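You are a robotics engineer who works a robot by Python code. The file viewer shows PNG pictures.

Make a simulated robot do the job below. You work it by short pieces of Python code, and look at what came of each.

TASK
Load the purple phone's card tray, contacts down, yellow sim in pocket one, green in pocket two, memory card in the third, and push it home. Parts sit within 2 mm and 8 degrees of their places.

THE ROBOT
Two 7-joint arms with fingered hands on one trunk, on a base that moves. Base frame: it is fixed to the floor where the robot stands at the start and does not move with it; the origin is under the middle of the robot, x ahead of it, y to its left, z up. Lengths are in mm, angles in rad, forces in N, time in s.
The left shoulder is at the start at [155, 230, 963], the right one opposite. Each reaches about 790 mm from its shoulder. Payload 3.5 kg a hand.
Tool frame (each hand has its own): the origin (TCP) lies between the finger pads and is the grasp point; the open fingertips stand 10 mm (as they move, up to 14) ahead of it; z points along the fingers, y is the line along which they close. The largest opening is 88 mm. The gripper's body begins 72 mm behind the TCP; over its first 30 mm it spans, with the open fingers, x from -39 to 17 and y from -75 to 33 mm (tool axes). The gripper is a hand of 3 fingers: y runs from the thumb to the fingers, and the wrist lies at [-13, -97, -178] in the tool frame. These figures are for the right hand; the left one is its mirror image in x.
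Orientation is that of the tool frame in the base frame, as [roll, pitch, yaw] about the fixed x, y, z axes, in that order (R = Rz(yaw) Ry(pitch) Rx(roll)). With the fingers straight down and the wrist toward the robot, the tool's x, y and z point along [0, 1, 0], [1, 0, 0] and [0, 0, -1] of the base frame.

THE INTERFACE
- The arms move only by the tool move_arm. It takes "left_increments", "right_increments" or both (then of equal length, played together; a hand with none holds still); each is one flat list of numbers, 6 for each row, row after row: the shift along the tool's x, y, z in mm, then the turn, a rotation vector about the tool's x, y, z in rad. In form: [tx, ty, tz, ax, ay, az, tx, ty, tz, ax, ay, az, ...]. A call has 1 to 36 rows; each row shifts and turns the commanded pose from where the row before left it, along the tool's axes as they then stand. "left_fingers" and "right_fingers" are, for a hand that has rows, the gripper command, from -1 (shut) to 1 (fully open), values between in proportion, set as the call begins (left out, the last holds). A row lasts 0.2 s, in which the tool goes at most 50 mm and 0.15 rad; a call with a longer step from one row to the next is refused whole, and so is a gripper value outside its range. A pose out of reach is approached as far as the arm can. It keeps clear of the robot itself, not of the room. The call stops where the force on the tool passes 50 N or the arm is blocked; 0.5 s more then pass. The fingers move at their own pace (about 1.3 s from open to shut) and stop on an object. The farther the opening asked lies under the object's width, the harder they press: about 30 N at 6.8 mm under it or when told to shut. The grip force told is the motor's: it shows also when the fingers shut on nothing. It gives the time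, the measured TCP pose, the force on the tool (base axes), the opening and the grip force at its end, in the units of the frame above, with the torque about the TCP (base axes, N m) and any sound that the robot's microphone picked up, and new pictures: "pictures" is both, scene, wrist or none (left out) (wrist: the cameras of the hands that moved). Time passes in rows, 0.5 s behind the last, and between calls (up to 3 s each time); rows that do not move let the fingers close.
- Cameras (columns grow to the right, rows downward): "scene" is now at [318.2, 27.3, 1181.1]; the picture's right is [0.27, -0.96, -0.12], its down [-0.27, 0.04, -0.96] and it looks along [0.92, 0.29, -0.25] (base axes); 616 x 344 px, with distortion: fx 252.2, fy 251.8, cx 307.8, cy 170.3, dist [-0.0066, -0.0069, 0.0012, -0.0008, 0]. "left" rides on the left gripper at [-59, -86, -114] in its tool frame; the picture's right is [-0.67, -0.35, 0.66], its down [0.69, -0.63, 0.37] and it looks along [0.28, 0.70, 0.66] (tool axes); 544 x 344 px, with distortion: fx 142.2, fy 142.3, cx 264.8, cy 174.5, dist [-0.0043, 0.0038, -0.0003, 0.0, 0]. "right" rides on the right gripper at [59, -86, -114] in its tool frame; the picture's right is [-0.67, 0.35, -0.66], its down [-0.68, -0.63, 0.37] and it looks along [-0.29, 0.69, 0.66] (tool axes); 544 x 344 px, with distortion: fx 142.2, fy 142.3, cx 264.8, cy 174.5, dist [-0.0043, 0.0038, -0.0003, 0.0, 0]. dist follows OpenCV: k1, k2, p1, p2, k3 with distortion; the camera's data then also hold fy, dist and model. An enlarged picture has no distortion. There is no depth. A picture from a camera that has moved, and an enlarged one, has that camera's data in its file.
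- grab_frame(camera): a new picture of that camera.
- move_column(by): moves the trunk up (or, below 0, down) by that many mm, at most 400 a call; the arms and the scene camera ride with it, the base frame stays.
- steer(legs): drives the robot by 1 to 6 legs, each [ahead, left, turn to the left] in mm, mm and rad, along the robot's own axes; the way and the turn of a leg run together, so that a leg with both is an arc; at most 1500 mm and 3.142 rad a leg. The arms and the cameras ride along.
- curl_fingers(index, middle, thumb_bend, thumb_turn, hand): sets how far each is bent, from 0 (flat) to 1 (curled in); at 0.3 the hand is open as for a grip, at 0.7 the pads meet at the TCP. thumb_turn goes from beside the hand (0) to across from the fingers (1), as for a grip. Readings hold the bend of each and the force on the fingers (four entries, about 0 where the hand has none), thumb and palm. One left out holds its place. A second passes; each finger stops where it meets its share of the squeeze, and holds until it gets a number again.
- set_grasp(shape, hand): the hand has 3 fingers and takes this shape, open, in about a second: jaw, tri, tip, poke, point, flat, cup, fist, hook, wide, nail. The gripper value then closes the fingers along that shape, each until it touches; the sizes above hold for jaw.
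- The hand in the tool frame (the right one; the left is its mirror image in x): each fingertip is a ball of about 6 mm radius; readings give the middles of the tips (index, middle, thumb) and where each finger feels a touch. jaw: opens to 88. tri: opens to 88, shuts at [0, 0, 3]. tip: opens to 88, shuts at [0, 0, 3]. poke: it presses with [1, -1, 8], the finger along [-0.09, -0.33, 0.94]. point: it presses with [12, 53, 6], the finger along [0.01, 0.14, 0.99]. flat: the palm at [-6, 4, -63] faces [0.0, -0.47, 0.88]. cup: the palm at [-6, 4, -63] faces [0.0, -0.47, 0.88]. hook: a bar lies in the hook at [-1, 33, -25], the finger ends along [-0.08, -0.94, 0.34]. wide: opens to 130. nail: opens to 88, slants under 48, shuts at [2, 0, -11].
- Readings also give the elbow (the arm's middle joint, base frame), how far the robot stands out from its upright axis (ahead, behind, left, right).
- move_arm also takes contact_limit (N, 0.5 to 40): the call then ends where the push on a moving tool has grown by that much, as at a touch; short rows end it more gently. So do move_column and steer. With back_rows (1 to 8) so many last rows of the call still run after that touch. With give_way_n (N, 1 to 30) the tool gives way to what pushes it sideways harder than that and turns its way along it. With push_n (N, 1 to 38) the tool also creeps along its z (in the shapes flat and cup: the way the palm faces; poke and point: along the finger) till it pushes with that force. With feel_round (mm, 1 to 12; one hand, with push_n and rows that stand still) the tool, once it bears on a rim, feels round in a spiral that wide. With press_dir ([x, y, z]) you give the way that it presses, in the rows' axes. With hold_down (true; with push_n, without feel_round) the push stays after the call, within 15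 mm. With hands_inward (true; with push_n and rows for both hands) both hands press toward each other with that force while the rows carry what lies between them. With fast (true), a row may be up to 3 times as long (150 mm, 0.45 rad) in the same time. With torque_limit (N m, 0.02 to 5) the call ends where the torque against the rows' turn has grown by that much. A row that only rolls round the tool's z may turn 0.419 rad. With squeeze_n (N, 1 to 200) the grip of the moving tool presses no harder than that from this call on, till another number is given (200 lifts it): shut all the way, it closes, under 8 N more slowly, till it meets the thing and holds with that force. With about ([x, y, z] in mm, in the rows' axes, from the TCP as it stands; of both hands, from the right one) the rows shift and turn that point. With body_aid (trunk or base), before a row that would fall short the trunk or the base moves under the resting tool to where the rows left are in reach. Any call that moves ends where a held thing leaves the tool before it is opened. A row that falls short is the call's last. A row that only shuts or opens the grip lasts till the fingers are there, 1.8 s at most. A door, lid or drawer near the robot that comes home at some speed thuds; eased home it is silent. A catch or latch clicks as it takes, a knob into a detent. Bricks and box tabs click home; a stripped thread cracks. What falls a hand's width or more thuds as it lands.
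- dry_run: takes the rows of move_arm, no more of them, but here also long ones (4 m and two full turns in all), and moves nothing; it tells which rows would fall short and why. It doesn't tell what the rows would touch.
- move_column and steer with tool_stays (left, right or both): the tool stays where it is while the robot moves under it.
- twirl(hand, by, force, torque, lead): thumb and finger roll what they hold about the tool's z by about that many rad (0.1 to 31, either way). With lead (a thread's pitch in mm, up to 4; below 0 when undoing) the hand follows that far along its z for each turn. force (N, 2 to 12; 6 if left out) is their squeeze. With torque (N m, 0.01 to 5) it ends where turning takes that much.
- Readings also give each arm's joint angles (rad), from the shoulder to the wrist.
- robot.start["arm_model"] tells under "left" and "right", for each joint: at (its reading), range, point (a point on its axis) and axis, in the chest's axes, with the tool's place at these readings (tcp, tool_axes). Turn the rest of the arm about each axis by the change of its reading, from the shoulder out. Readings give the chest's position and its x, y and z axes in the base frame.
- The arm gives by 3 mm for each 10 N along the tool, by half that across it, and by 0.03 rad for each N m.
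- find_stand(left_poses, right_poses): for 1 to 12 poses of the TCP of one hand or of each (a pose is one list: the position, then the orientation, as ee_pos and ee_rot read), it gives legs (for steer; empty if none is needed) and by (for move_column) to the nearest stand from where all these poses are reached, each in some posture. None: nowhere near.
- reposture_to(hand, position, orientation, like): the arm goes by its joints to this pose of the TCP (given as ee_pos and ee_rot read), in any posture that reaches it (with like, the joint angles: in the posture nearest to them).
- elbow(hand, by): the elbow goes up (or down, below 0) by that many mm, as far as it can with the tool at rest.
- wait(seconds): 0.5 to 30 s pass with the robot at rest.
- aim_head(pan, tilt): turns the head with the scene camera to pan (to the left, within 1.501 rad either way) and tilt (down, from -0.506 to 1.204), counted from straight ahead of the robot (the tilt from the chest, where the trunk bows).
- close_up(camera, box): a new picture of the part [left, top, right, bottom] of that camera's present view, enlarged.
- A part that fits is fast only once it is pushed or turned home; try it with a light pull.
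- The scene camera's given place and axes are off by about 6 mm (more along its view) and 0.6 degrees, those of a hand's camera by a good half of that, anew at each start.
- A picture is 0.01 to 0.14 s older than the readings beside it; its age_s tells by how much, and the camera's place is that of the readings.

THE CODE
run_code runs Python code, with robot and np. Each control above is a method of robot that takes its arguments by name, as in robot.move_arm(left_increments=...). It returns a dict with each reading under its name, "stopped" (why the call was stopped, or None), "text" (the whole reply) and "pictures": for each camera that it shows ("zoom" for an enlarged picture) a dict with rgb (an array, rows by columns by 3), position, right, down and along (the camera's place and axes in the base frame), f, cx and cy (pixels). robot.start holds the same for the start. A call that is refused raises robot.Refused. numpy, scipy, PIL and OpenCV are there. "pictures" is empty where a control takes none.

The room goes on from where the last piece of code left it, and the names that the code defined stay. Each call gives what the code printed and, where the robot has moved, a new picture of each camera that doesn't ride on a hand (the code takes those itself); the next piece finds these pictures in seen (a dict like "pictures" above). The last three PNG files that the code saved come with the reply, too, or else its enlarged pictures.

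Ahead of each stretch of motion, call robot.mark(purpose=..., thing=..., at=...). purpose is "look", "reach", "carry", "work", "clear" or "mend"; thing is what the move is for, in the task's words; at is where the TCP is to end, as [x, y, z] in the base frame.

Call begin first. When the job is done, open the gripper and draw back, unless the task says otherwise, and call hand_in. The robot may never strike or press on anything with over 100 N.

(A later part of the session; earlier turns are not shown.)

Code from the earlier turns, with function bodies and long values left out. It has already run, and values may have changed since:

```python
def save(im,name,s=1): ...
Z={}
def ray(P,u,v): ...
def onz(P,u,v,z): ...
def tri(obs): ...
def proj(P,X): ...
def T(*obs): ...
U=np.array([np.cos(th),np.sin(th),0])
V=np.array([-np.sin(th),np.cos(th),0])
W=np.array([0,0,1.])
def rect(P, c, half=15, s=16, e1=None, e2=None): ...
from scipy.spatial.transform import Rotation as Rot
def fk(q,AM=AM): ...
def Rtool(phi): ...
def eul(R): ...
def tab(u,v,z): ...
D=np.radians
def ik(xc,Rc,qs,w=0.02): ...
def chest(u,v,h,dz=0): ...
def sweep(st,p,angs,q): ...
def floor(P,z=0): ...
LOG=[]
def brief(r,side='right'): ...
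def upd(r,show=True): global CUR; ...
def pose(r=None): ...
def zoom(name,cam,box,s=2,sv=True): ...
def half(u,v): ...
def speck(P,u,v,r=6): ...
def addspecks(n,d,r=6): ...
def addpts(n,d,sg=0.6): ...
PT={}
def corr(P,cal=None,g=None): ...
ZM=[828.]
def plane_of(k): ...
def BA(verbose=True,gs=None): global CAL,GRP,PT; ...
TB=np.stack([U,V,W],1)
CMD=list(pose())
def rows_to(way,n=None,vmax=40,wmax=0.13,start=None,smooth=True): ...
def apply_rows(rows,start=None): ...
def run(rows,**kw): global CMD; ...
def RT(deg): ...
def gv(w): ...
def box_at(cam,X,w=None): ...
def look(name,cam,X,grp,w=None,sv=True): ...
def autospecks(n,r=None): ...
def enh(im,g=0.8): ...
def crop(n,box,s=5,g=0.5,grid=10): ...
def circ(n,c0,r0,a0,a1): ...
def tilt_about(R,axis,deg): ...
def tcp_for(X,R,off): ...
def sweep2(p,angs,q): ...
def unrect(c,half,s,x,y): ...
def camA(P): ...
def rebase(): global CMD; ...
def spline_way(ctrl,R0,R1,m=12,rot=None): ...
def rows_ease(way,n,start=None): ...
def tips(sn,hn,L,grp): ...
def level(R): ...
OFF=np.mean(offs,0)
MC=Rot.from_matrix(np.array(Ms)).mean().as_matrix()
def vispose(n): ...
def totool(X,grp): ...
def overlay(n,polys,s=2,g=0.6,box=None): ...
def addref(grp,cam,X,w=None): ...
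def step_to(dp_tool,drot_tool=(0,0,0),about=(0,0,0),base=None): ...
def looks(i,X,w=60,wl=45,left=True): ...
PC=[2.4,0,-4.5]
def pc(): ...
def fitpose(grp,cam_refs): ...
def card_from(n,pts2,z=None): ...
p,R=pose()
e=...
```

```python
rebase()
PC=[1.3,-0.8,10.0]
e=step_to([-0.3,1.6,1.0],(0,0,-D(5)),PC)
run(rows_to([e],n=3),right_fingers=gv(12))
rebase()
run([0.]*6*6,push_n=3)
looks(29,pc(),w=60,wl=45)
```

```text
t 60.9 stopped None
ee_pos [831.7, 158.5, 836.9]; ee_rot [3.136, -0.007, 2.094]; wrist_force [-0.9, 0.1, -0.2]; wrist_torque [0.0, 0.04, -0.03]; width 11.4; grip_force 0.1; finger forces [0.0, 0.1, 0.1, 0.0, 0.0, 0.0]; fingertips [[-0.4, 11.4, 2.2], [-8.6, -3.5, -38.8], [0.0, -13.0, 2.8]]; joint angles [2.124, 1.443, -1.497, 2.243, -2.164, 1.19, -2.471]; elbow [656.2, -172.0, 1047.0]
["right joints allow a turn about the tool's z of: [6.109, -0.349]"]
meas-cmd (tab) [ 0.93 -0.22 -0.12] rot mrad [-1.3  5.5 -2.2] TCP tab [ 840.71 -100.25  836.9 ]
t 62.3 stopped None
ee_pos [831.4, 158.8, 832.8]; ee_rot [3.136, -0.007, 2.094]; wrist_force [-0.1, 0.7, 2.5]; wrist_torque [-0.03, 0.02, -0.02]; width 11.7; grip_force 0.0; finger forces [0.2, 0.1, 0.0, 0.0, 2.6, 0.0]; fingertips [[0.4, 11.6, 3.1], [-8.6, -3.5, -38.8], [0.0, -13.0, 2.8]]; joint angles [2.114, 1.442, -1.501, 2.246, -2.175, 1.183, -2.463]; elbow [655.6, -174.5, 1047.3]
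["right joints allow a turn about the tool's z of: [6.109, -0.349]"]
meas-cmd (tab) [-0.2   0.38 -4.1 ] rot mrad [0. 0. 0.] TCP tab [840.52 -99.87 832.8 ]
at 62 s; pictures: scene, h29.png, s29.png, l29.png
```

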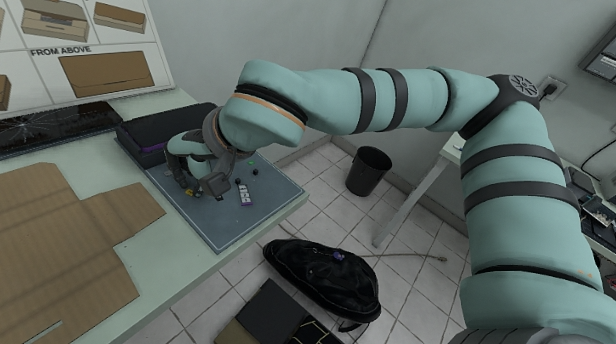

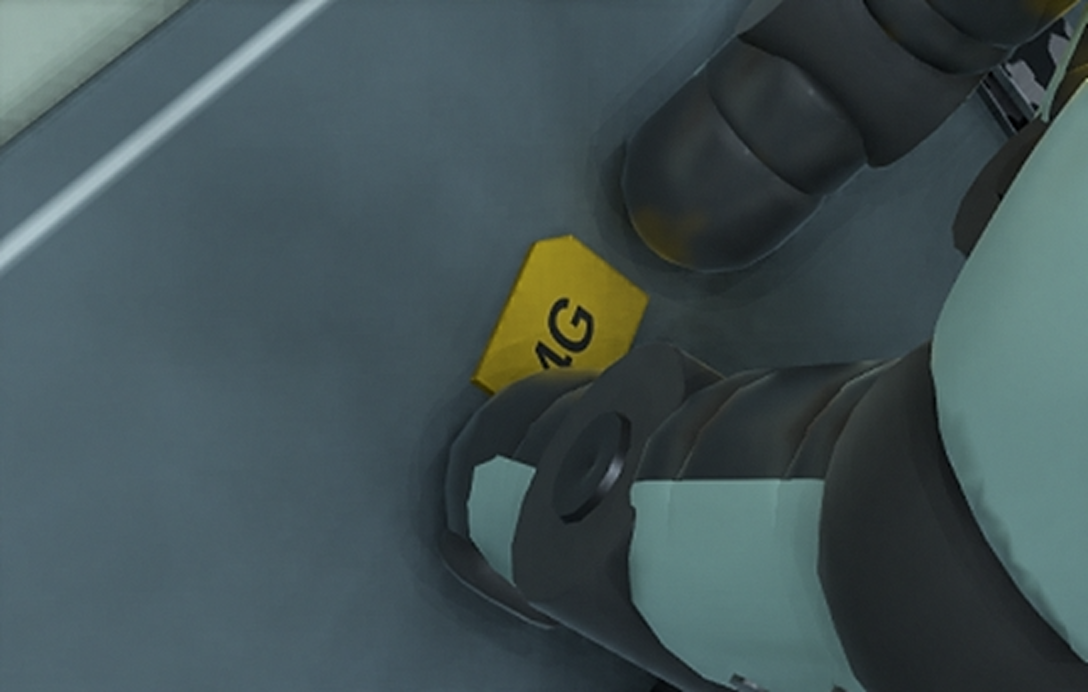

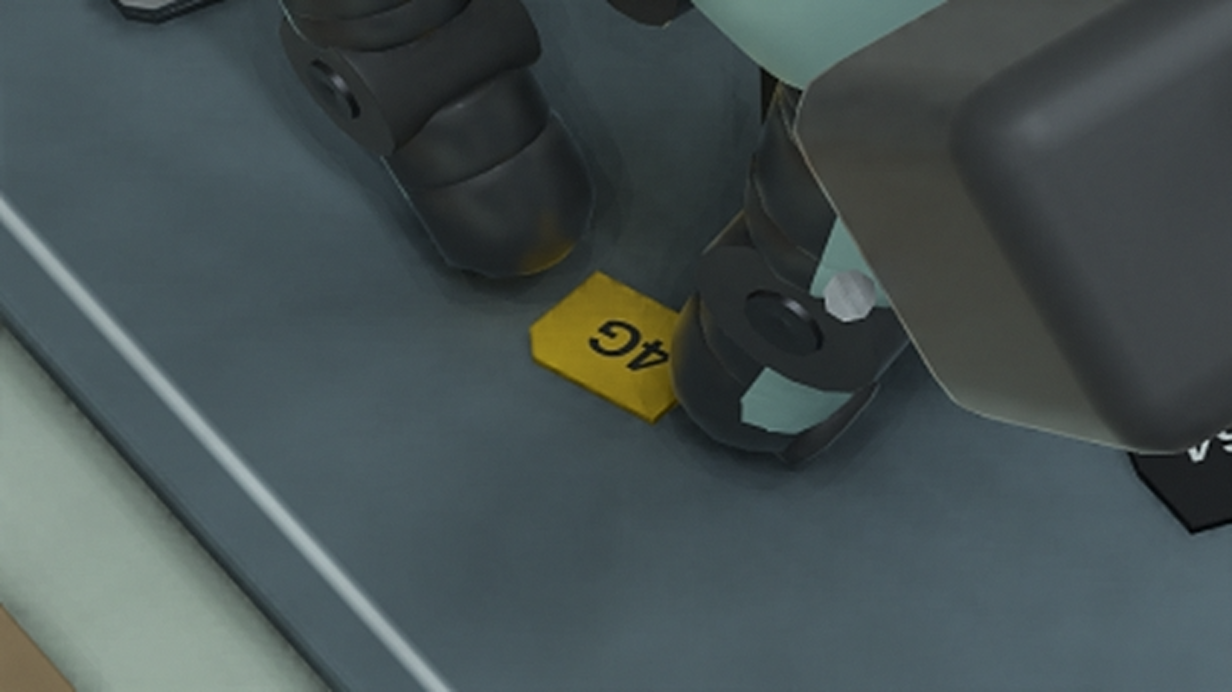

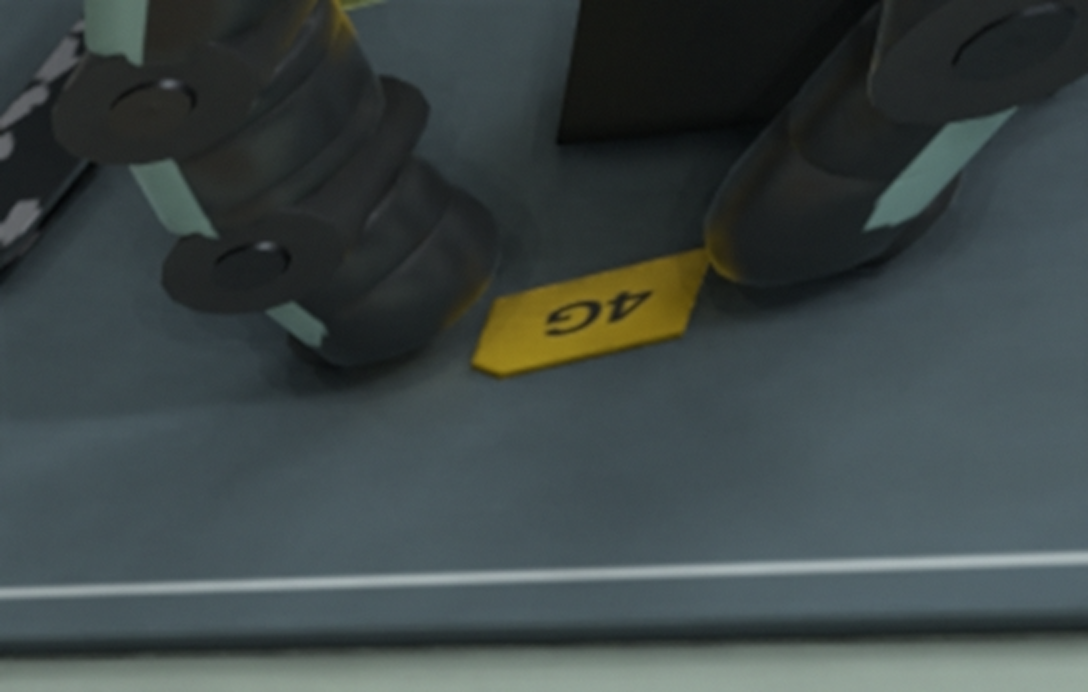

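```python
for L in LOG:
    print(L['t'],L['right_shape'],L['right_width'],L['right_grip_force'],L['right_bend'],L['right_fingertips'][0],L['right_fingertips'][2],L['right_finger forces'][0],L['right_finger forces'][4],L['right_ee_pos'][2])
print(CUR['text'])
```

```text
6.0 nail 86.0 0.1 [0.31, 0.91, 0.3, 0.97] [0.4, 48.3, 2.1] [-0.1, -49.8, 1.1] 0.0 0.0 1109.1
8.6 nail 22.1 0.1 [0.71, 0.93, 0.5, 1.0] [1.6, 16.5, -9.9] [2.1, -17.7, -11.6] 0.1 0.1 935.1
12.7 nail 24.8 0.0 [0.7, 0.93, 0.5, 1.0] [1.3, 18.9, -10.2] [1.2, -19.1, -10.7] 0.0 0.0 833.9
13.2 nail 24.8 0.1 [0.7, 0.93, 0.5, 1.0] [1.3, 18.9, -10.2] [1.2, -19.1, -10.7] 0.0 0.0 834.0
17.3 nail 20.8 0.2 [0.71, 0.93, 0.5, 1.0] [1.5, 16.4, -9.8] [2.3, -16.7, -11.5] 0.0 0.0 849.8
18.7 nail 20.8 0.0 [0.71, 0.93, 0.5, 1.0] [1.5, 16.4, -9.8] [2.3, -16.7, -11.5] 0.0 0.0 823.2
20.2 nail 21.2 0.2 [0.71, 0.93, 0.5, 1.0] [1.8, 15.8, -11.4] [2.3, -16.7, -11.5] 3.5 0.1 818.9
22.1 nail 2.0 4.9 [0.77, 0.99, 0.5, 1.0] [3.8, 2.6, -12.2] [2.1, -9.7, -12.6] 1.5 1.5 818.4
23.1 nail 0.0 3.3 [0.76, 0.98, 0.52, 1.0] [3.5, 2.2, -11.7] [2.1, -6.9, -12.3] 0.0 0.3 820.6
24.4 nail 14.5 0.1 [0.72, 0.93, 0.5, 1.0] [2.0, 14.0, -9.5] [1.8, -14.1, -11.4] 0.1 0.1 822.9
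25.8 nail 14.9 0.0 [0.72, 0.93, 0.5, 1.0] [2.0, 14.0, -9.5] [1.8, -12.9, -12.7] 0.1 2.6 818.4
27.3 nail 11.6 0.0 [0.73, 0.93, 0.5, 1.0] [2.1, 12.3, -9.6] [2.2, -10.4, -12.2] 0.2 4.3 817.9
28.5 nail 11.8 0.0 [0.73, 0.93, 0.5, 1.0] [2.0, 11.0, -10.3] [1.5, -11.4, -11.1] 0.2 4.0 817.2
29.6 nail 3.8 3.8 [0.76, 0.94, 0.5, 1.0] [3.2, 3.8, -12.7] [1.7, -9.9, -12.6] 0.8 1.4 817.7
31.5 nail 13.7 0.1 [0.73, 0.96, 0.5, 1.0] [2.0, 11.6, -10.2] [2.7, -10.9, -12.8] 0.3 1.2 817.5
32.6 nail 14.9 0.1 [0.73, 0.93, 0.5, 1.0] [2.2, 13.7, -10.9] [1.4, -13.7, -11.8] 0.3 3.4 818.7
33.6 nail 11.8 2.8 [0.74, 0.97, 0.5, 1.0] [2.8, 10.5, -12.3] [1.6, -10.5, -12.6] 0.3 2.5 818.3
34.9 nail 9.6 0.1 [0.73, 0.94, 0.5, 1.0] [2.5, 10.3, -9.7] [1.7, -12.1, -10.8] 0.0 0.9 819.7
35.8 nail 10.4 0.0 [0.73, 0.93, 0.5, 1.0] [2.5, 10.3, -9.7] [1.7, -12.1, -10.8] 0.0 3.5 819.3
37.2 nail 6.5 3.3 [0.75, 0.97, 0.5, 1.0] [3.0, 7.8, -11.2] [2.5, -8.8, -12.6] 0.4 0.9 818.8
38.4 nail 11.8 0.1 [0.73, 0.93, 0.5, 1.0] [2.0, 12.2, -9.7] [1.4, -12.3, -11.1] 0.0 0.5 822.3
39.7 nail 8.8 0.0 [0.73, 0.94, 0.5, 1.0] [2.0, 9.8, -10.1] [2.8, -11.3, -11.4] 0.0 0.0 822.9
40.2 nail 8.7 1.3 [0.74, 0.94, 0.5, 1.0] [2.0, 9.8, -10.1] [2.3, -11.2, -11.5] 0.0 0.0 822.9
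40.9 nail 10.9 0.0 [0.73, 0.93, 0.5, 1.0] [3.8, 11.8, -9.5] [1.7, -12.3, -12.4] 0.0 0.0 822.9
42.3 nail 13.3 0.0 [0.73, 0.93, 0.5, 1.0] [2.2, 12.1, -11.5] [1.7, -12.3, -12.4] 1.6 1.7 818.0
43.3 nail 10.9 3.2 [0.74, 0.97, 0.5, 1.0] [3.0, 11.0, -11.1] [2.0, -10.3, -11.9] 1.5 2.5 817.6
44.7 nail 7.4 2.6 [0.74, 0.95, 0.5, 1.0] [2.4, 9.8, -10.5] [2.8, -9.8, -12.2] 0.1 0.1 818.9
45.7 nail 12.4 0.1 [0.72, 0.93, 0.5, 1.0] [1.7, 12.8, -10.1] [1.8, -13.8, -10.8] 0.1 0.1 818.8
46.7 nail 12.6 0.1 [0.73, 0.93, 0.5, 1.0] [1.5, 12.9, -10.7] [1.8, -13.8, -10.8] 2.1 1.5 818.7
47.8 nail 10.4 2.3 [0.74, 0.96, 0.5, 1.0] [2.8, 9.8, -10.9] [2.2, -10.1, -11.5] 0.8 1.7 817.6
49.6 nail 9.4 2.7 [0.74, 0.96, 0.5, 1.0] [2.4, 10.4, -12.0] [1.9, -8.5, -11.3] 1.0 0.0 817.4
50.5 nail 12.1 0.0 [0.72, 0.93, 0.5, 1.0] [1.7, 12.7, -9.7] [2.0, -13.2, -11.3] 0.0 0.0 818.3
51.2 nail 12.1 0.0 [0.72, 0.93, 0.5, 1.0] [1.7, 12.7, -9.7] [2.0, -13.2, -11.3] 0.1 0.0 820.2
52.4 nail 12.3 0.2 [0.72, 0.93, 0.5, 1.0] [1.7, 12.7, -9.7] [1.6, -13.1, -11.9] 0.0 2.4 817.7
53.8 nail 14.0 0.1 [0.72, 0.93, 0.5, 1.0] [1.7, 12.7, -9.7] [1.6, -13.1, -11.9] 0.0 5.2 817.6
55.0 nail 13.4 0.1 [0.72, 0.93, 0.5, 1.0] [1.7, 12.7, -9.7] [1.6, -13.3, -10.8] 0.1 0.0 838.4
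55.9 tip 80.7 0.1 [0.31, 0.93, 0.35, 0.98] [-0.2, 47.6, 2.6] [1.1, -47.8, 1.8] 0.1 0.0 838.1
59.9 tip 5.2 0.1 [0.71, 0.95, 0.67, 1.0] [2.3, 2.8, 2.5] [0.2, -5.0, 1.4] 0.1 0.0 838.0
60.9 tip 11.4 0.1 [0.64, 0.93, 0.65, 1.0] [-0.4, 11.4, 2.2] [0.0, -13.0, 2.8] 0.0 0.0 836.9
62.3 tip 11.7 0.0 [0.64, 0.93, 0.65, 1.0] [0.4, 11.6, 3.1] [0.0, -13.0, 2.8] 0.2 2.6 832.8
t: 62.3
left_ee_pos: [654.2, 526.2, 1073.2]
left_ee_rot: [-3.14, 0.002, 1.667]
left_wrist_force: [-0.6, 1.0, 1.2]
left_mean force: [0.18, -0.28, 0.1]
left_wrist_torque: [-0.01, 0.04, 0.01]
left_width: 87.5
left_grip_force: 0.0
left_shape: jaw
left_bend: [0.3, 0.3, 0.3, 0.97]
left_finger forces: [0.1, 0.1, 0.1, 0.0, 0.0, 0.0]
left_fingertips: [[-5.1, 49.0, 2.0], [8.6, 49.5, 2.7], [0.6, -50.3, 1.2]]
left_joint angles: [2.44, 1.658, -0.859, 2.173, 2.862, -2.429, 2.091]
left_elbow: [485.9, 758.4, 1093.0]
right_ee_pos: [831.4, 158.8, 832.8]
right_ee_rot: [3.136, -0.007, 2.094]
right_wrist_force: [-0.1, 0.7, 2.5]
right_mean force: [0.01, -0.14, 0.53]
right_wrist_torque: [-0.03, 0.02, -0.02]
right_width: 11.7
right_grip_force: 0.0
right_shape: tip
right_bend: [0.64, 0.93, 0.65, 1.0]
right_finger forces: [0.2, 0.1, 0.0, 0.0, 2.6, 0.0]
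right_fingertips: [[0.4, 11.6, 3.1], [-8.6, -3.5, -38.8], [0.0, -13.0, 2.8]]
right_touch: [-, -, [3.1, -14.9, 10.2]]
right_joint angles: [2.114, 1.442, -1.501, 2.246, -2.175, 1.183, -2.463]
right_elbow: [655.6, -174.5, 1047.3]
right joints allow a turn about the tool's z of: [6.109, -0.349]
trunk travel left (down, up): [-55.0, 400.0]
robot x, y, heading: [276.0, 250.7, 0.087]
stands out: [583.0, 253.0, 552.0, 527.0]
chest position: [372.8, 260.4, 953.2]
chest axes: [[0.9083, 0.0859, -0.4094], [-0.0942, 0.9955, -0.0003], [0.4075, 0.0388, 0.9124]]
head pan, tilt: [-0.723, 0.422]
at 62 s; pictures: none, as the robot has not moved
```

```python
for L in LOG:
    if 'right_touch' in L:
        T_=L['right_touch'];ft=L['right_fingertips']
        rel=lambda i:(None if T_[i] is None or isinstance(T_[i],str) else (np.array(T_[i])-ft[i]).round(1).tolist())
        print(L['t'],'idx',T_[0],'rel',rel(0),'| thb',T_[2],'rel',rel(2),'F',L['right_finger forces'][0],L['right_finger forces'][4],'roll',L['right_ee_rot'][:2],'z',L['right_ee_pos'][2])
def brief(r,side='right'):
    keys=['ee_pos','ee_rot','wrist_force','mean force','width','grip_force','finger forces','fingertips','touch','bend','joint angles']
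    print('t',r['t'],'stopped',r['stopped'])
    print('; '.join(f"{k} {r[side+'_'+k]}" for k in keys if side+'_'+k in r))
    extra=[l for l in r['text'].split('\n') if not l.startswith(('left_','right_','t:','trunk travel','robot x','stands out','chest','head pan','right joints allow'))]
    if extra: print(extra)
```

```text
20.2 idx [5.5, 12.6, -4.7] rel [3.7, -3.2, 6.7] | thb None rel None F 3.5 0.1 roll [-3.141, -0.005] z 818.9
22.1 idx [5.1, 3.5, -7.2] rel [1.3, 0.9, 5.0] | thb [1.7, -3.4, -7.8] rel [-0.4, 6.3, 4.8] F 1.5 1.5 roll [-3.14, -0.005] z 818.4
23.1 idx None rel None | thb [-8.3, -25.9, -18.5] rel [-10.4, -19.0, -6.2] F 0.0 0.3 roll [-3.14, -0.005] z 820.6
25.8 idx None rel None | thb [1.1, -14.1, -5.8] rel [-0.7, -1.2, 6.9] F 0.1 2.6 roll [3.052, -0.007] z 818.4
27.3 idx None rel None | thb [-0.9, -6.7, -6.4] rel [-3.1, 3.7, 5.8] F 0.2 4.3 roll [3.084, -0.007] z 817.9
28.5 idx None rel None | thb [0.9, -10.7, -4.9] rel [-0.6, 0.7, 6.2] F 0.2 4.0 roll [3.112, -0.008] z 817.2
29.6 idx [6.2, 5.0, -5.3] rel [3.0, 1.2, 7.4] | thb [-7.1, -26.5, -18.9] rel [-8.8, -16.6, -6.3] F 0.8 1.4 roll [3.111, -0.008] z 817.7
31.5 idx [6.0, 7.9, -5.8] rel [4.0, -3.7, 4.4] | thb [1.7, -10.8, -5.9] rel [-1.0, 0.1, 6.9] F 0.3 1.2 roll [3.111, -0.008] z 817.5
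32.6 idx None rel None | thb [0.3, -11.8, -4.7] rel [-1.1, 1.9, 7.1] F 0.3 3.4 roll [3.112, -0.007] z 818.7
33.6 idx None rel None | thb [2.7, -11.0, -5.7] rel [1.1, -0.5, 6.9] F 0.3 2.5 roll [3.111, -0.007] z 818.3
34.9 idx None rel None | thb [0.1, -9.8, -5.6] rel [-1.6, 2.3, 5.2] F 0.0 0.9 roll [3.109, -0.006] z 819.7
35.8 idx None rel None | thb [0.4, -9.9, -5.2] rel [-1.3, 2.2, 5.6] F 0.0 3.5 roll [3.109, -0.006] z 819.3
37.2 idx None rel None | thb [-7.6, -27.0, -21.5] rel [-10.1, -18.2, -8.9] F 0.4 0.9 roll [3.109, -0.006] z 818.8
38.4 idx None rel None | thb [-7.1, -30.4, -17.1] rel [-8.5, -18.1, -6.0] F 0.0 0.5 roll [-3.104, -0.006] z 822.3
42.3 idx [6.2, 8.6, -4.7] rel [4.0, -3.5, 6.8] | thb [-0.1, -9.8, -4.8] rel [-1.8, 2.5, 7.6] F 1.6 1.7 roll [3.133, -0.005] z 818.0
43.3 idx [1.8, 7.0, -6.4] rel [-1.2, -4.0, 4.7] | thb [1.9, -8.7, -5.6] rel [-0.1, 1.6, 6.3] F 1.5 2.5 roll [3.133, -0.005] z 817.6
46.7 idx [4.6, 9.1, -4.4] rel [3.1, -3.8, 6.3] | thb [-0.7, -10.0, -4.8] rel [-2.5, 3.8, 6.0] F 2.1 1.5 roll [3.131, -0.005] z 818.7
47.8 idx [1.9, 6.0, -5.1] rel [-0.9, -3.8, 5.8] | thb [2.4, -7.6, -6.1] rel [0.2, 2.5, 5.4] F 0.8 1.7 roll [3.133, -0.005] z 817.6
49.6 idx [5.1, 7.6, -5.7] rel [2.7, -2.8, 6.3] | thb None rel None F 1.0 0.0 roll [3.128, -0.007] z 817.4
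52.4 idx None rel None | thb [0.9, -11.6, -4.8] rel [-0.7, 1.5, 7.1] F 0.0 2.4 roll [3.095, -0.008] z 817.7
53.8 idx None rel None | thb [1.0, -12.9, -4.9] rel [-0.6, 0.2, 7.0] F 0.0 5.2 roll [3.095, -0.008] z 817.6
62.3 idx None rel None | thb [3.1, -14.9, 10.2] rel [3.1, -1.9, 7.4] F 0.2 2.6 roll [3.136, -0.007] z 832.8
at 62 s; pictures: none, as the robot has not moved
```

```python
rebase()
robot.mark(purpose='mend',thing='yellow sim',at=[float(a) for a in CMD[0]])
run(rows_ease([step_to([0,0,-9])],3))
r=upd(robot.set_grasp(shape='nail',hand='right'),False)
rebase()
PC=[1.8,0,-4.5]
run([0.]*6*3,right_fingers=gv(13),squeeze_n=8)
yc=PT['yc3']+6.15*(PT['ycc']-PT['yc3'])/np.linalg.norm(PT['ycc']-PT['yc3']);d=(PT['ycc']-PT['yc3']);d[2]=0;d/=np.linalg.norm(d);yc=yc+4.4*np.array([d[1],-d[0],0]);yc[2]=ZM[0]
print(yc@TB,np.degrees(np.arctan2(d@V,d@U)))
def Rhand(phi,tau=0,rho=0): return RT(phi)@Rot.from_rotvec([-D(tau),0,0]).as_matrix()@Rot.from_rotvec([0,D(rho),0]).as_matrix()
rebase()
Rn=Rhand(10,0.3,4.0)
end=tcp_for(yc+W*3.5,Rn,[1.0,0,-4.3])
run(rows_ease([(end,Rn)],6))
looks(30,pc())
```

```text
rows 3 max step 4.8 0.0
t 63.4 stopped None
ee_pos [830.5, 156.9, 840.1]; ee_rot [3.136, -0.007, 2.094]; wrist_force [0.2, -0.4, 0.6]; width 11.7; grip_force 0.1; finger forces [0.1, 0.0, 0.0, 0.0, 0.1, 0.0]; fingertips [[0.2, 10.9, 3.6], [-8.6, -3.5, -38.8], [0.0, -13.0, 2.8]]; bend [0.64, 0.93, 0.65, 1.0]; joint angles [2.129, 1.45, -1.491, 2.244, -2.152, 1.199, -2.482]
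meas-cmd (tab) [-1.4  -1.47 -1.7 ] rot mrad [0. 0. 0.] TCP tab [ 839.08 -101.41  840.1 ]
t 66.8 stopped None
ee_pos [830.6, 156.9, 840.0]; ee_rot [3.136, -0.007, 2.094]; wrist_force [-0.7, -0.9, 0.1]; mean force [0.07, -0.13, 0.02]; width 14.2; grip_force 0.1; finger forces [0.0, 0.0, 0.1, 0.0, 0.0, 0.0]; fingertips [[2.3, 13.2, -11.0], [-7.4, -3.6, -38.6], [1.4, -14.4, -12.4]]; bend [0.73, 0.93, 0.5, 1.0]; joint angles [2.129, 1.45, -1.491, 2.244, -2.152, 1.197, -2.482]
meas-cmd (tab) [0. 0. 0.] rot mrad [0. 0. 0.] TCP tab [ 839.18 -101.44  840.  ]
[839.61165801 -99.27560053 822.05610421] 16.638037948416763
rows 6 max step 4.3 0.017
t 68.3 stopped None
ee_pos [830.9, 159.2, 822.3]; ee_rot [3.135, -0.063, 2.055]; wrist_force [-0.5, 0.2, 0.4]; width 14.1; grip_force 0.0; finger forces [0.0, 0.0, 0.0, 0.1, 0.0, 0.0]; fingertips [[2.3, 13.2, -11.0], [-7.4, -3.6, -38.6], [1.8, -12.8, -11.7]]; bend [0.72, 0.93, 0.5, 1.0]; joint angles [2.065, 1.45, -1.489, 2.253, -2.189, 1.141, -2.388]
meas-cmd (tab) [0.41 0.62 1.1 ] rot mrad [-6.5 -2.5  2.2] TCP tab [840.16 -99.34 822.3 ]
at 68 s; pictures: scene, h30.png, s30.png, l30.png
```

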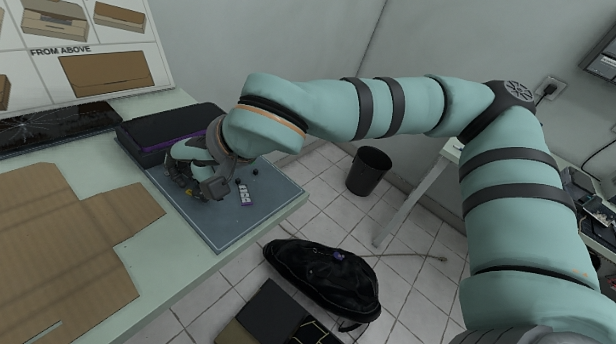

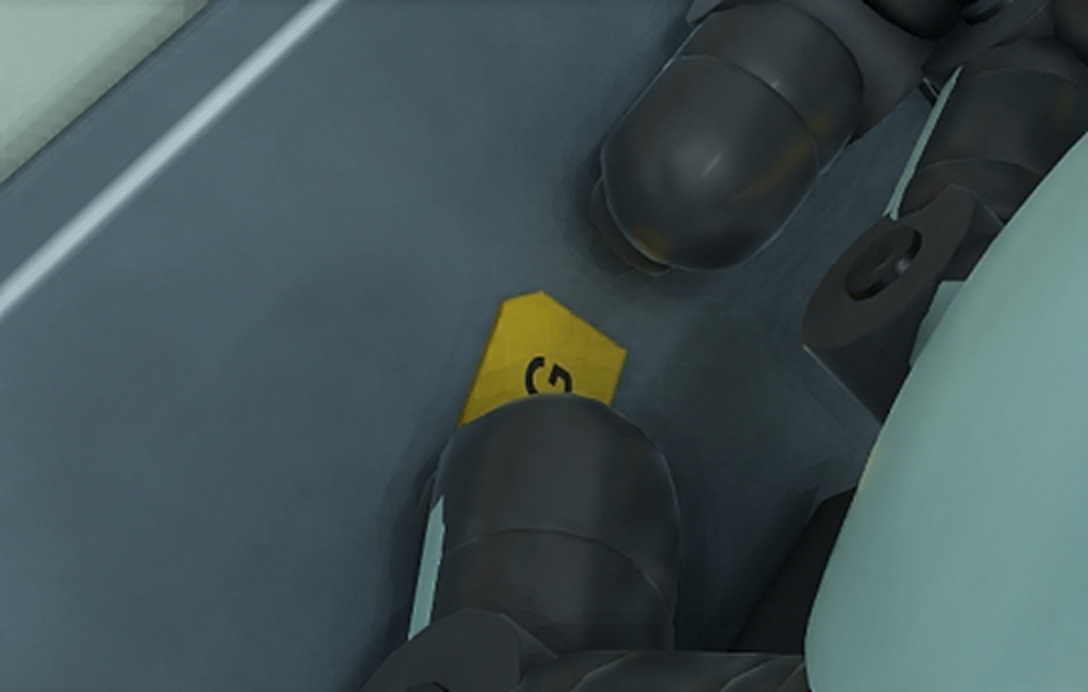

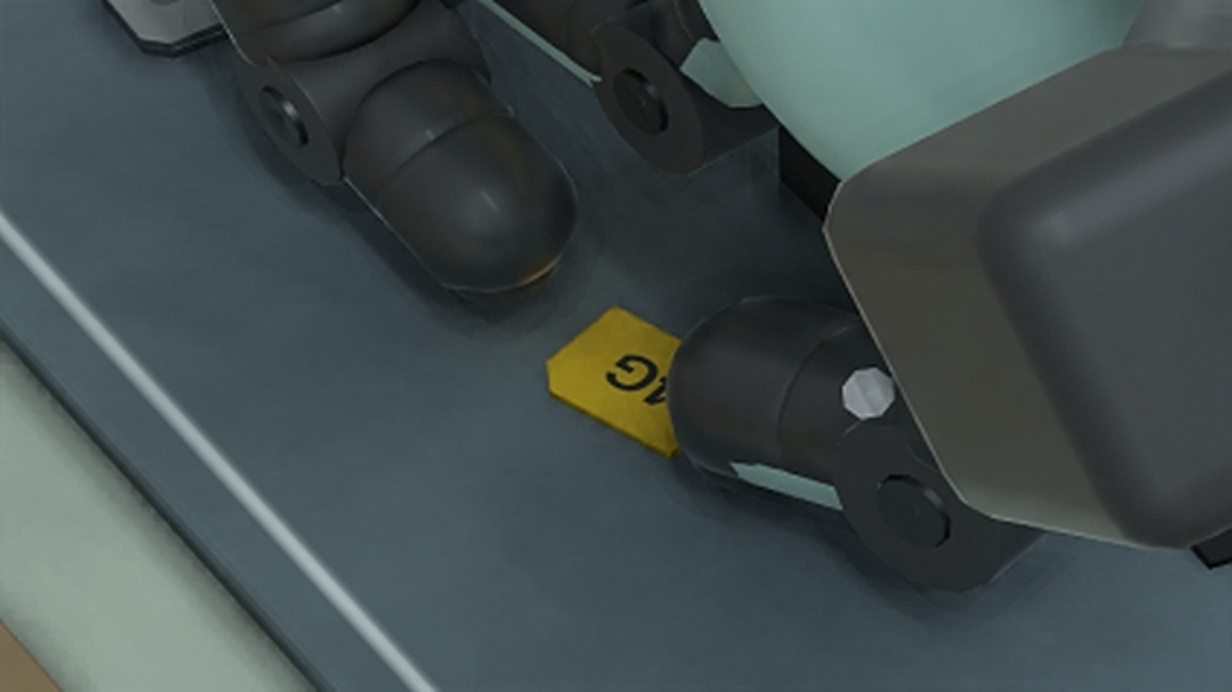

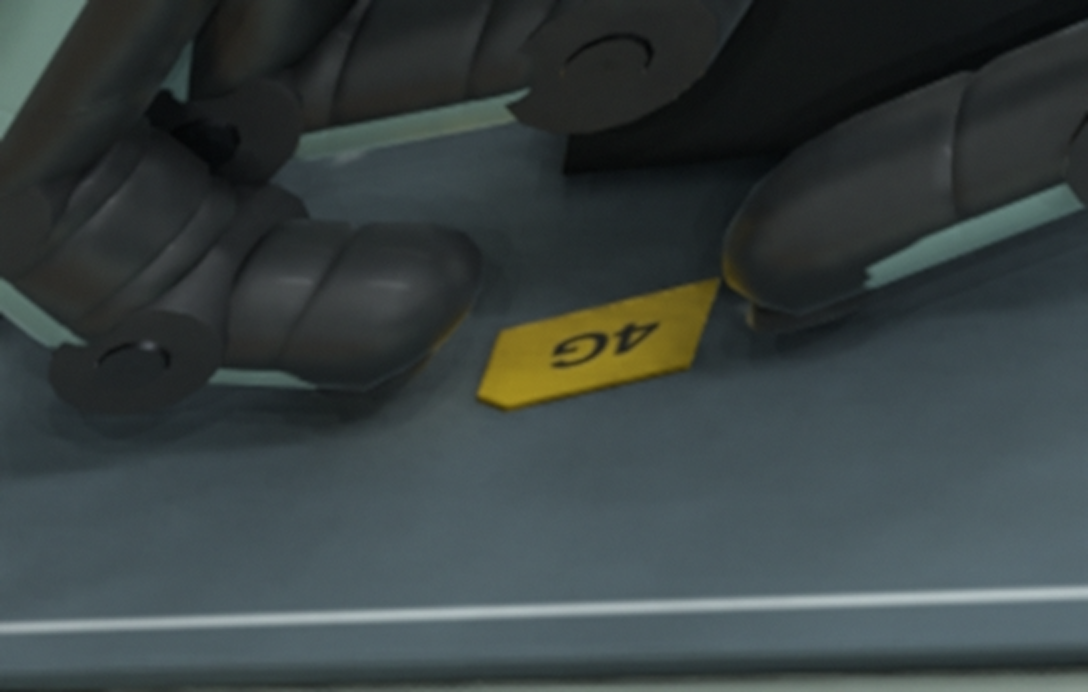

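```python
rebase()
run([0,-0.9,0,0,0,0])
rebase()
run([0.]*6*7,push_n=4)
looks(31,pc())
```

```text
t 68.6 stopped None
ee_pos [831.0, 159.3, 822.4]; ee_rot [3.134, -0.065, 2.056]; wrist_force [-0.2, 0.6, 0.0]; width 14.1; grip_force 0.2; finger forces [0.0, 0.0, 0.0, 0.0, 0.1, 0.0]; fingertips [[2.3, 13.2, -11.0], [-7.4, -3.6, -38.6], [1.8, -12.8, -11.7]]; bend [0.72, 0.93, 0.5, 1.0]; joint angles [2.065, 1.45, -1.489, 2.253, -2.189, 1.141, -2.388]
meas-cmd (tab) [1.01 0.22 0.11] rot mrad [ 2.1 -0.6  0.9] TCP tab [840.29 -99.28 822.4 ]
t 70.3 stopped None
ee_pos [831.0, 158.8, 818.2]; ee_rot [3.132, -0.065, 2.057]; wrist_force [0.3, -0.3, 4.2]; mean force [-0.01, -0.14, 2.14]; width 14.3; grip_force 0.0; finger forces [2.9, 0.0, 0.0, 0.0, 1.7, 0.1]; fingertips [[2.3, 13.2, -11.0], [-7.4, -3.6, -38.6], [1.8, -12.8, -11.7]]; touch [[5.0, 10.0, -4.5], None, [-0.8, -9.5, -4.6]]; bend [0.73, 0.93, 0.5, 1.0]; joint angles [2.054, 1.447, -1.492, 2.257, -2.206, 1.134, -2.375]
meas-cmd (tab) [-0.15 -0.48 -4.2 ] rot mrad [ 0.4 -2.   0.9] TCP tab [840.14 -99.75 818.2 ]
at 70 s; pictures: scene, h31.png, s31.png, l31.png
```

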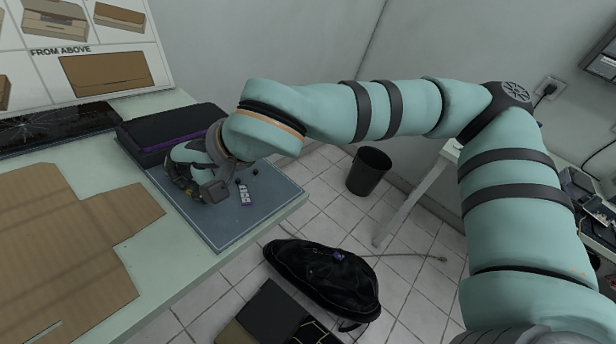

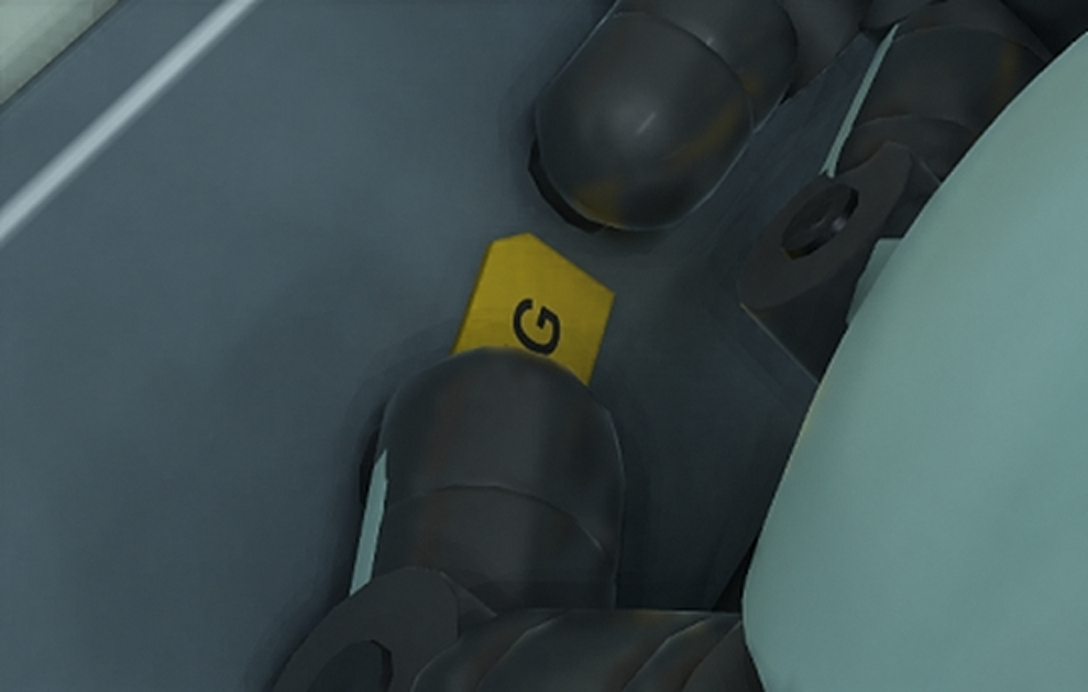

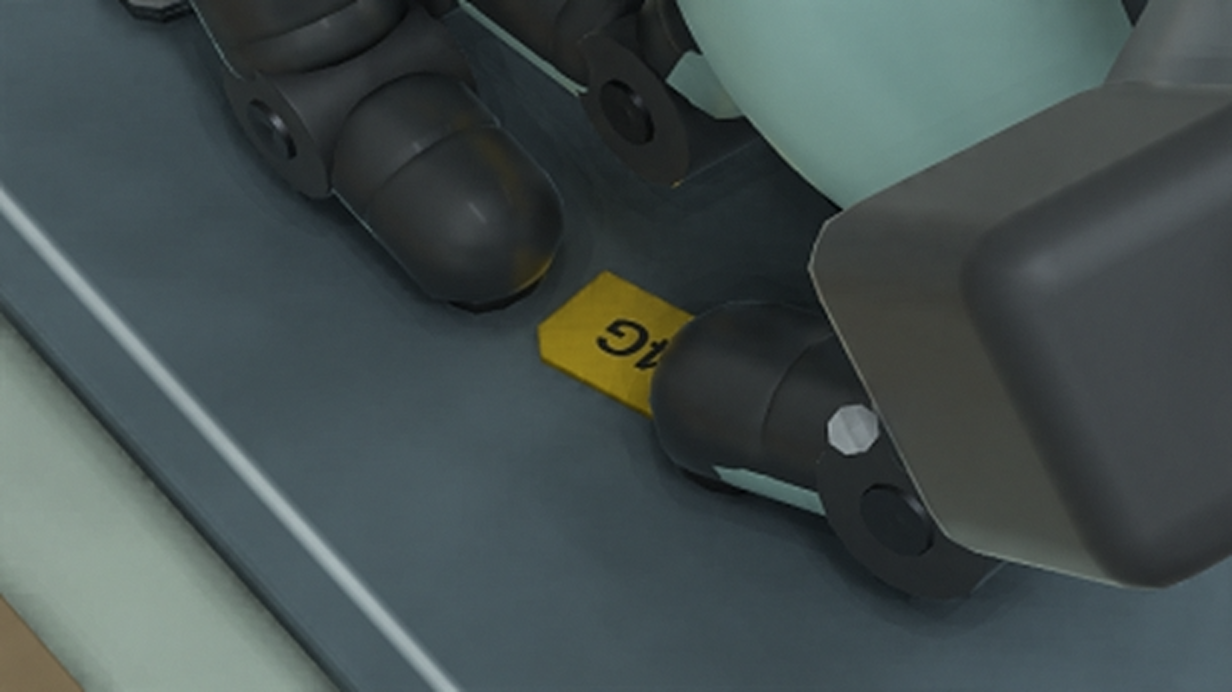

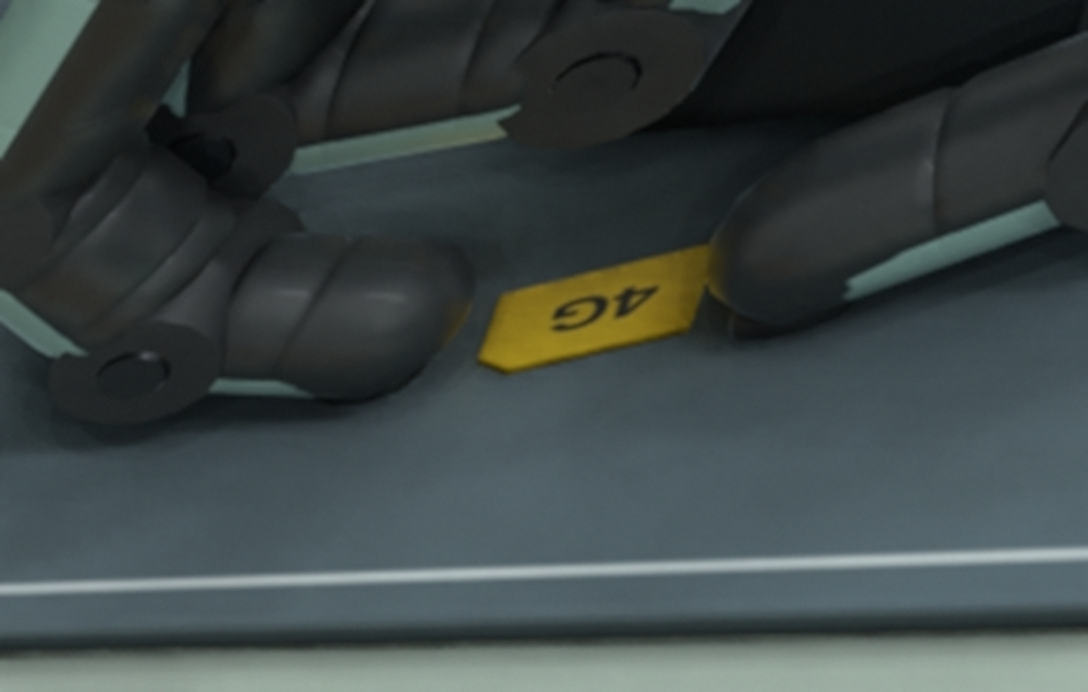

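```python
def tool_cam(n):
    """hand picture with its camera expressed in the tool frame"""
    Q=dict(Z[n]);Q.update(position=OFF.copy(),right=MC[:,0],down=MC[:,1],along=MC[:,2]);return Q
def in_tool(n,q,h=0.76,z0=-4.6,x0=2.0):
    Q=tool_cam(n);o,d=ray(Q,*half(*q));R=Z[n]['tcp'][1];up=R.T@W;P0=np.array([x0,0,z0])+up*h
    return o+d*((P0-o)@up)/(d@up)
offs=[];Ms=[]
for n in ['h1a','h2a','h3','h4','h5','h7','h8','h10','h17','h18','h28']:
    Q=corr(Z[n]);p,R=Q['tcp'];offs.append((Q['position']-p)@R);Ms.append(R.T@camA(Q))
OFF=np.mean(offs,0);MC=Rot.from_matrix(np.array(Ms)).mean().as_matrix();print(OFF)
def sim_pose(n,y1,yc_,**k):
    a=in_tool(n,y1,**k);b=in_tool(n,yc_,**k)
    # card frame: e along length toward the cut, f toward the cut side; y1=(6.15,-4.4), yc=(4.3,4.4)
    v=(b-a)[:2];ang=np.arctan2(v[1],v[0])-np.arctan2(-1.85,8.8);f=np.array([np.cos(ang),np.sin(ang)]);e=np.array([-f[1],f[0]])
    return a[:2]-6.15*e+4.4*f,-np.degrees(ang),np.linalg.norm(v)
print(sim_pose('h31',(615,293),(494,240)),sim_pose('h21',(589,252),(471,198)),in_tool('h31',(529,233)))
print('nail',in_tool('h31',(529,170),h=0.3).round(1),in_tool('h31',(600,232),h=0.3).round(1))
```

```text
[  57.14965856  -87.17008703 -112.9935608 ]
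(array([-0.0816428 , -0.73445268]), np.float64(7.981144661721821), np.float64(8.97162445055837)) (array([1.35141121, 0.37591839]), np.float64(9.306990167170683), np.float64(9.1494528215573)) [ 3.0854664   5.05551001 -5.24248803]
nail [ 4.7  9.1 -4.6] [-1.3  9.2 -5. ]
at 70 s; pictures: none, as the robot has not moved
```

```python
rebase()
run([0,0,0,0,float(D(5/3)),0]*3+[0.]*6*3,push_n=3.5,about=[2,0,-4.6])
looks(32,pc())
```

```text
t 71.7 stopped None
ee_pos [829.4, 160.3, 819.0]; ee_rot [3.134, -0.151, 2.057]; wrist_force [0.3, 0.3, 3.4]; mean force [-0.78, 0.11, 3.53]; width 12.6; grip_force 0.1; finger forces [1.2, 0.0, 0.0, 0.1, 2.7, 0.1]; fingertips [[1.9, 12.5, -10.6], [-7.4, -3.6, -38.6], [2.2, -11.8, -11.1]]; touch [[0.6, 10.5, -5.4], None, [-0.5, -7.4, -5.5]]; bend [0.72, 0.93, 0.5, 1.0]; joint angles [2.012, 1.478, -1.464, 2.236, -2.112, 1.044, -2.382]
meas-cmd (tab) [-1.07  1.91  0.8 ] rot mrad [-1.6  1.8 -0.5] TCP tab [839.06 -97.84 819.  ]
at 72 s; pictures: scene, h32.png, s32.png, l32.png
```

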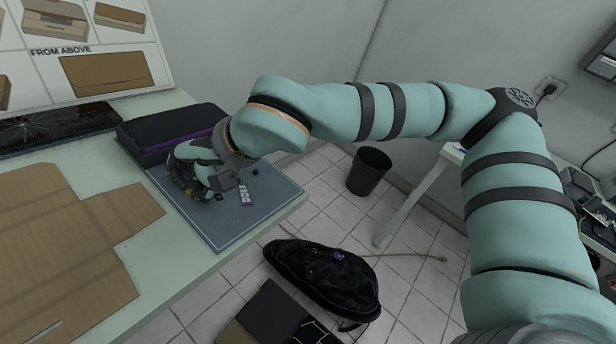

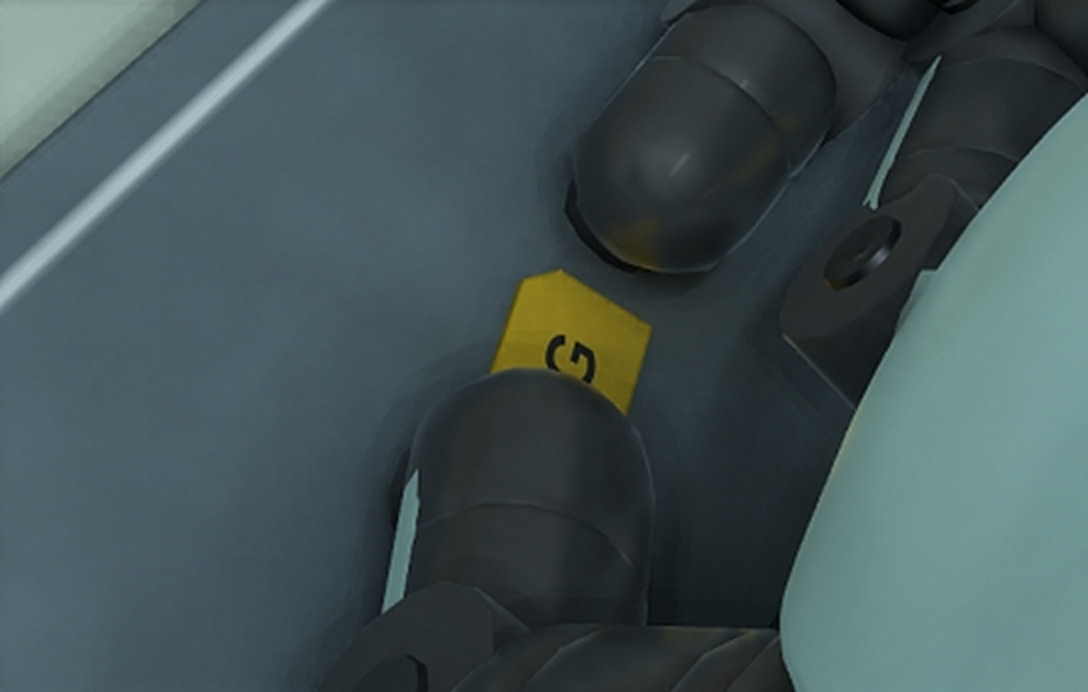

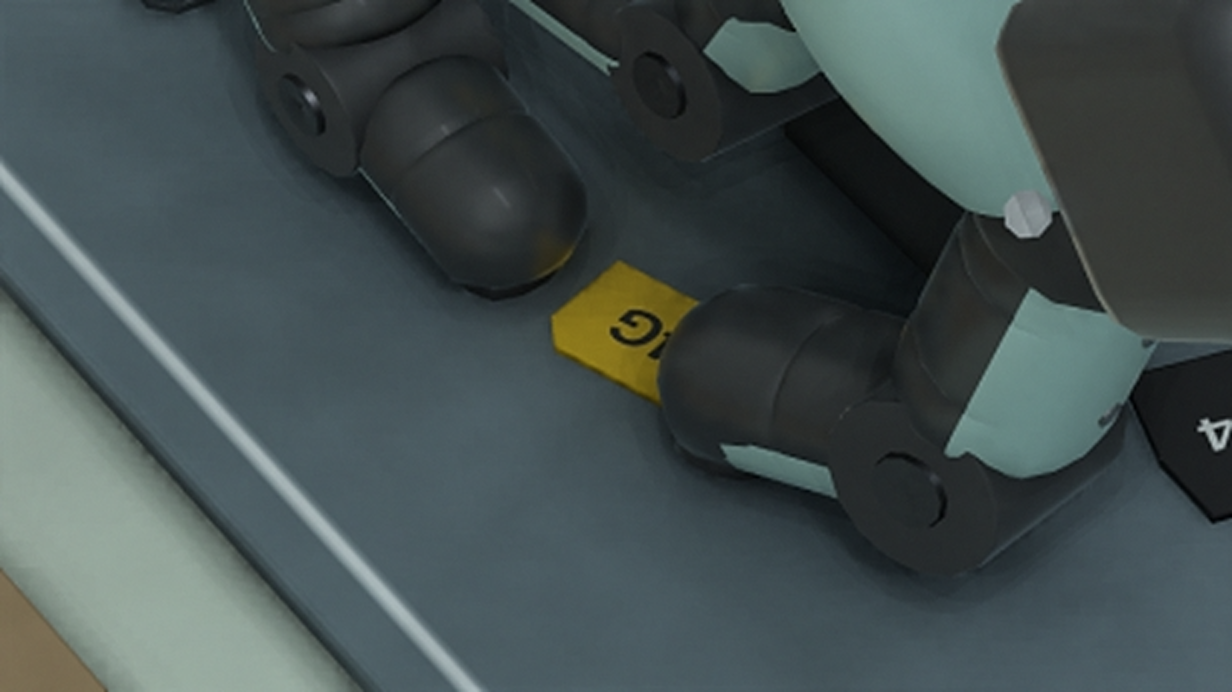

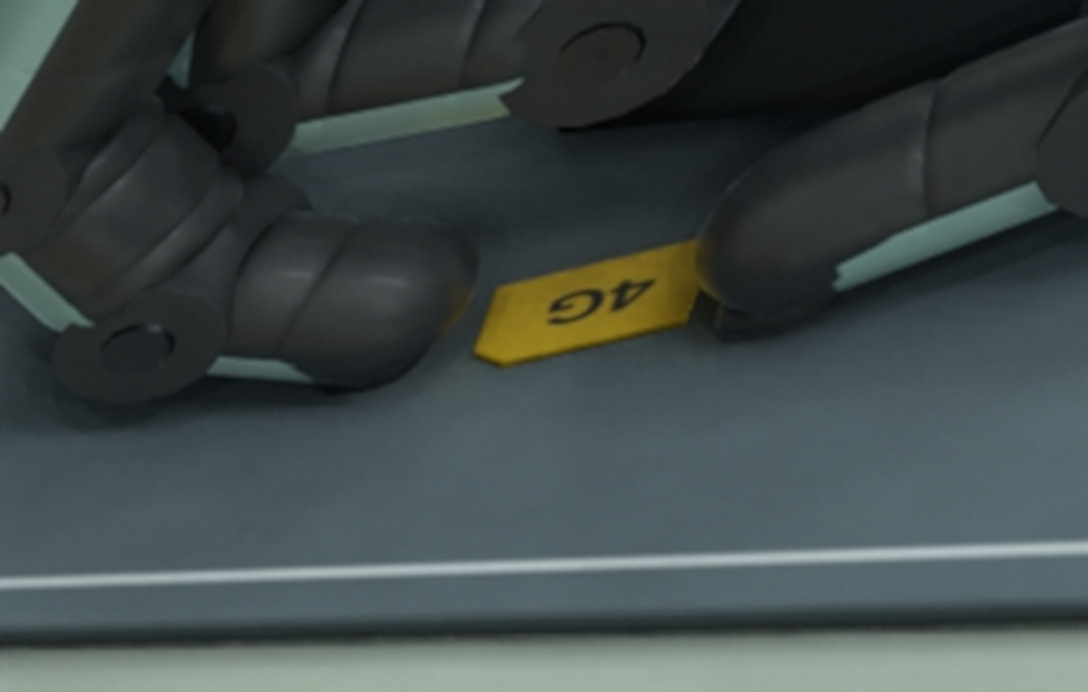

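```python
rebase()
run([0.]*6*4,right_fingers=gv(5.5),squeeze_n=3)
looks(33,pc())
```

```text
t 72.9 stopped None
ee_pos [829.7, 159.6, 817.6]; ee_rot [3.134, -0.151, 2.057]; wrist_force [1.3, 0.3, 3.4]; mean force [0.13, -0.08, 2.49]; width 8.9; grip_force 2.6; finger forces [3.5, 0.0, 0.0, 0.0, 2.4, 0.0]; fingertips [[2.8, 10.2, -9.7], [-6.9, -3.4, -44.1], [2.5, -11.3, -11.7]]; touch [[0.3, 7.7, -5.0], None, [-1.2, -6.9, -6.5]]; bend [0.74, 0.97, 0.5, 1.0]; joint angles [2.011, 1.48, -1.464, 2.236, -2.114, 1.044, -2.382]
meas-cmd (tab) [ 0.07 -0.76 -1.4 ] rot mrad [0. 0. 0.] TCP tab [839.14 -98.6  817.6 ]
at 73 s; pictures: scene, h33.png, s33.png, l33.png
```

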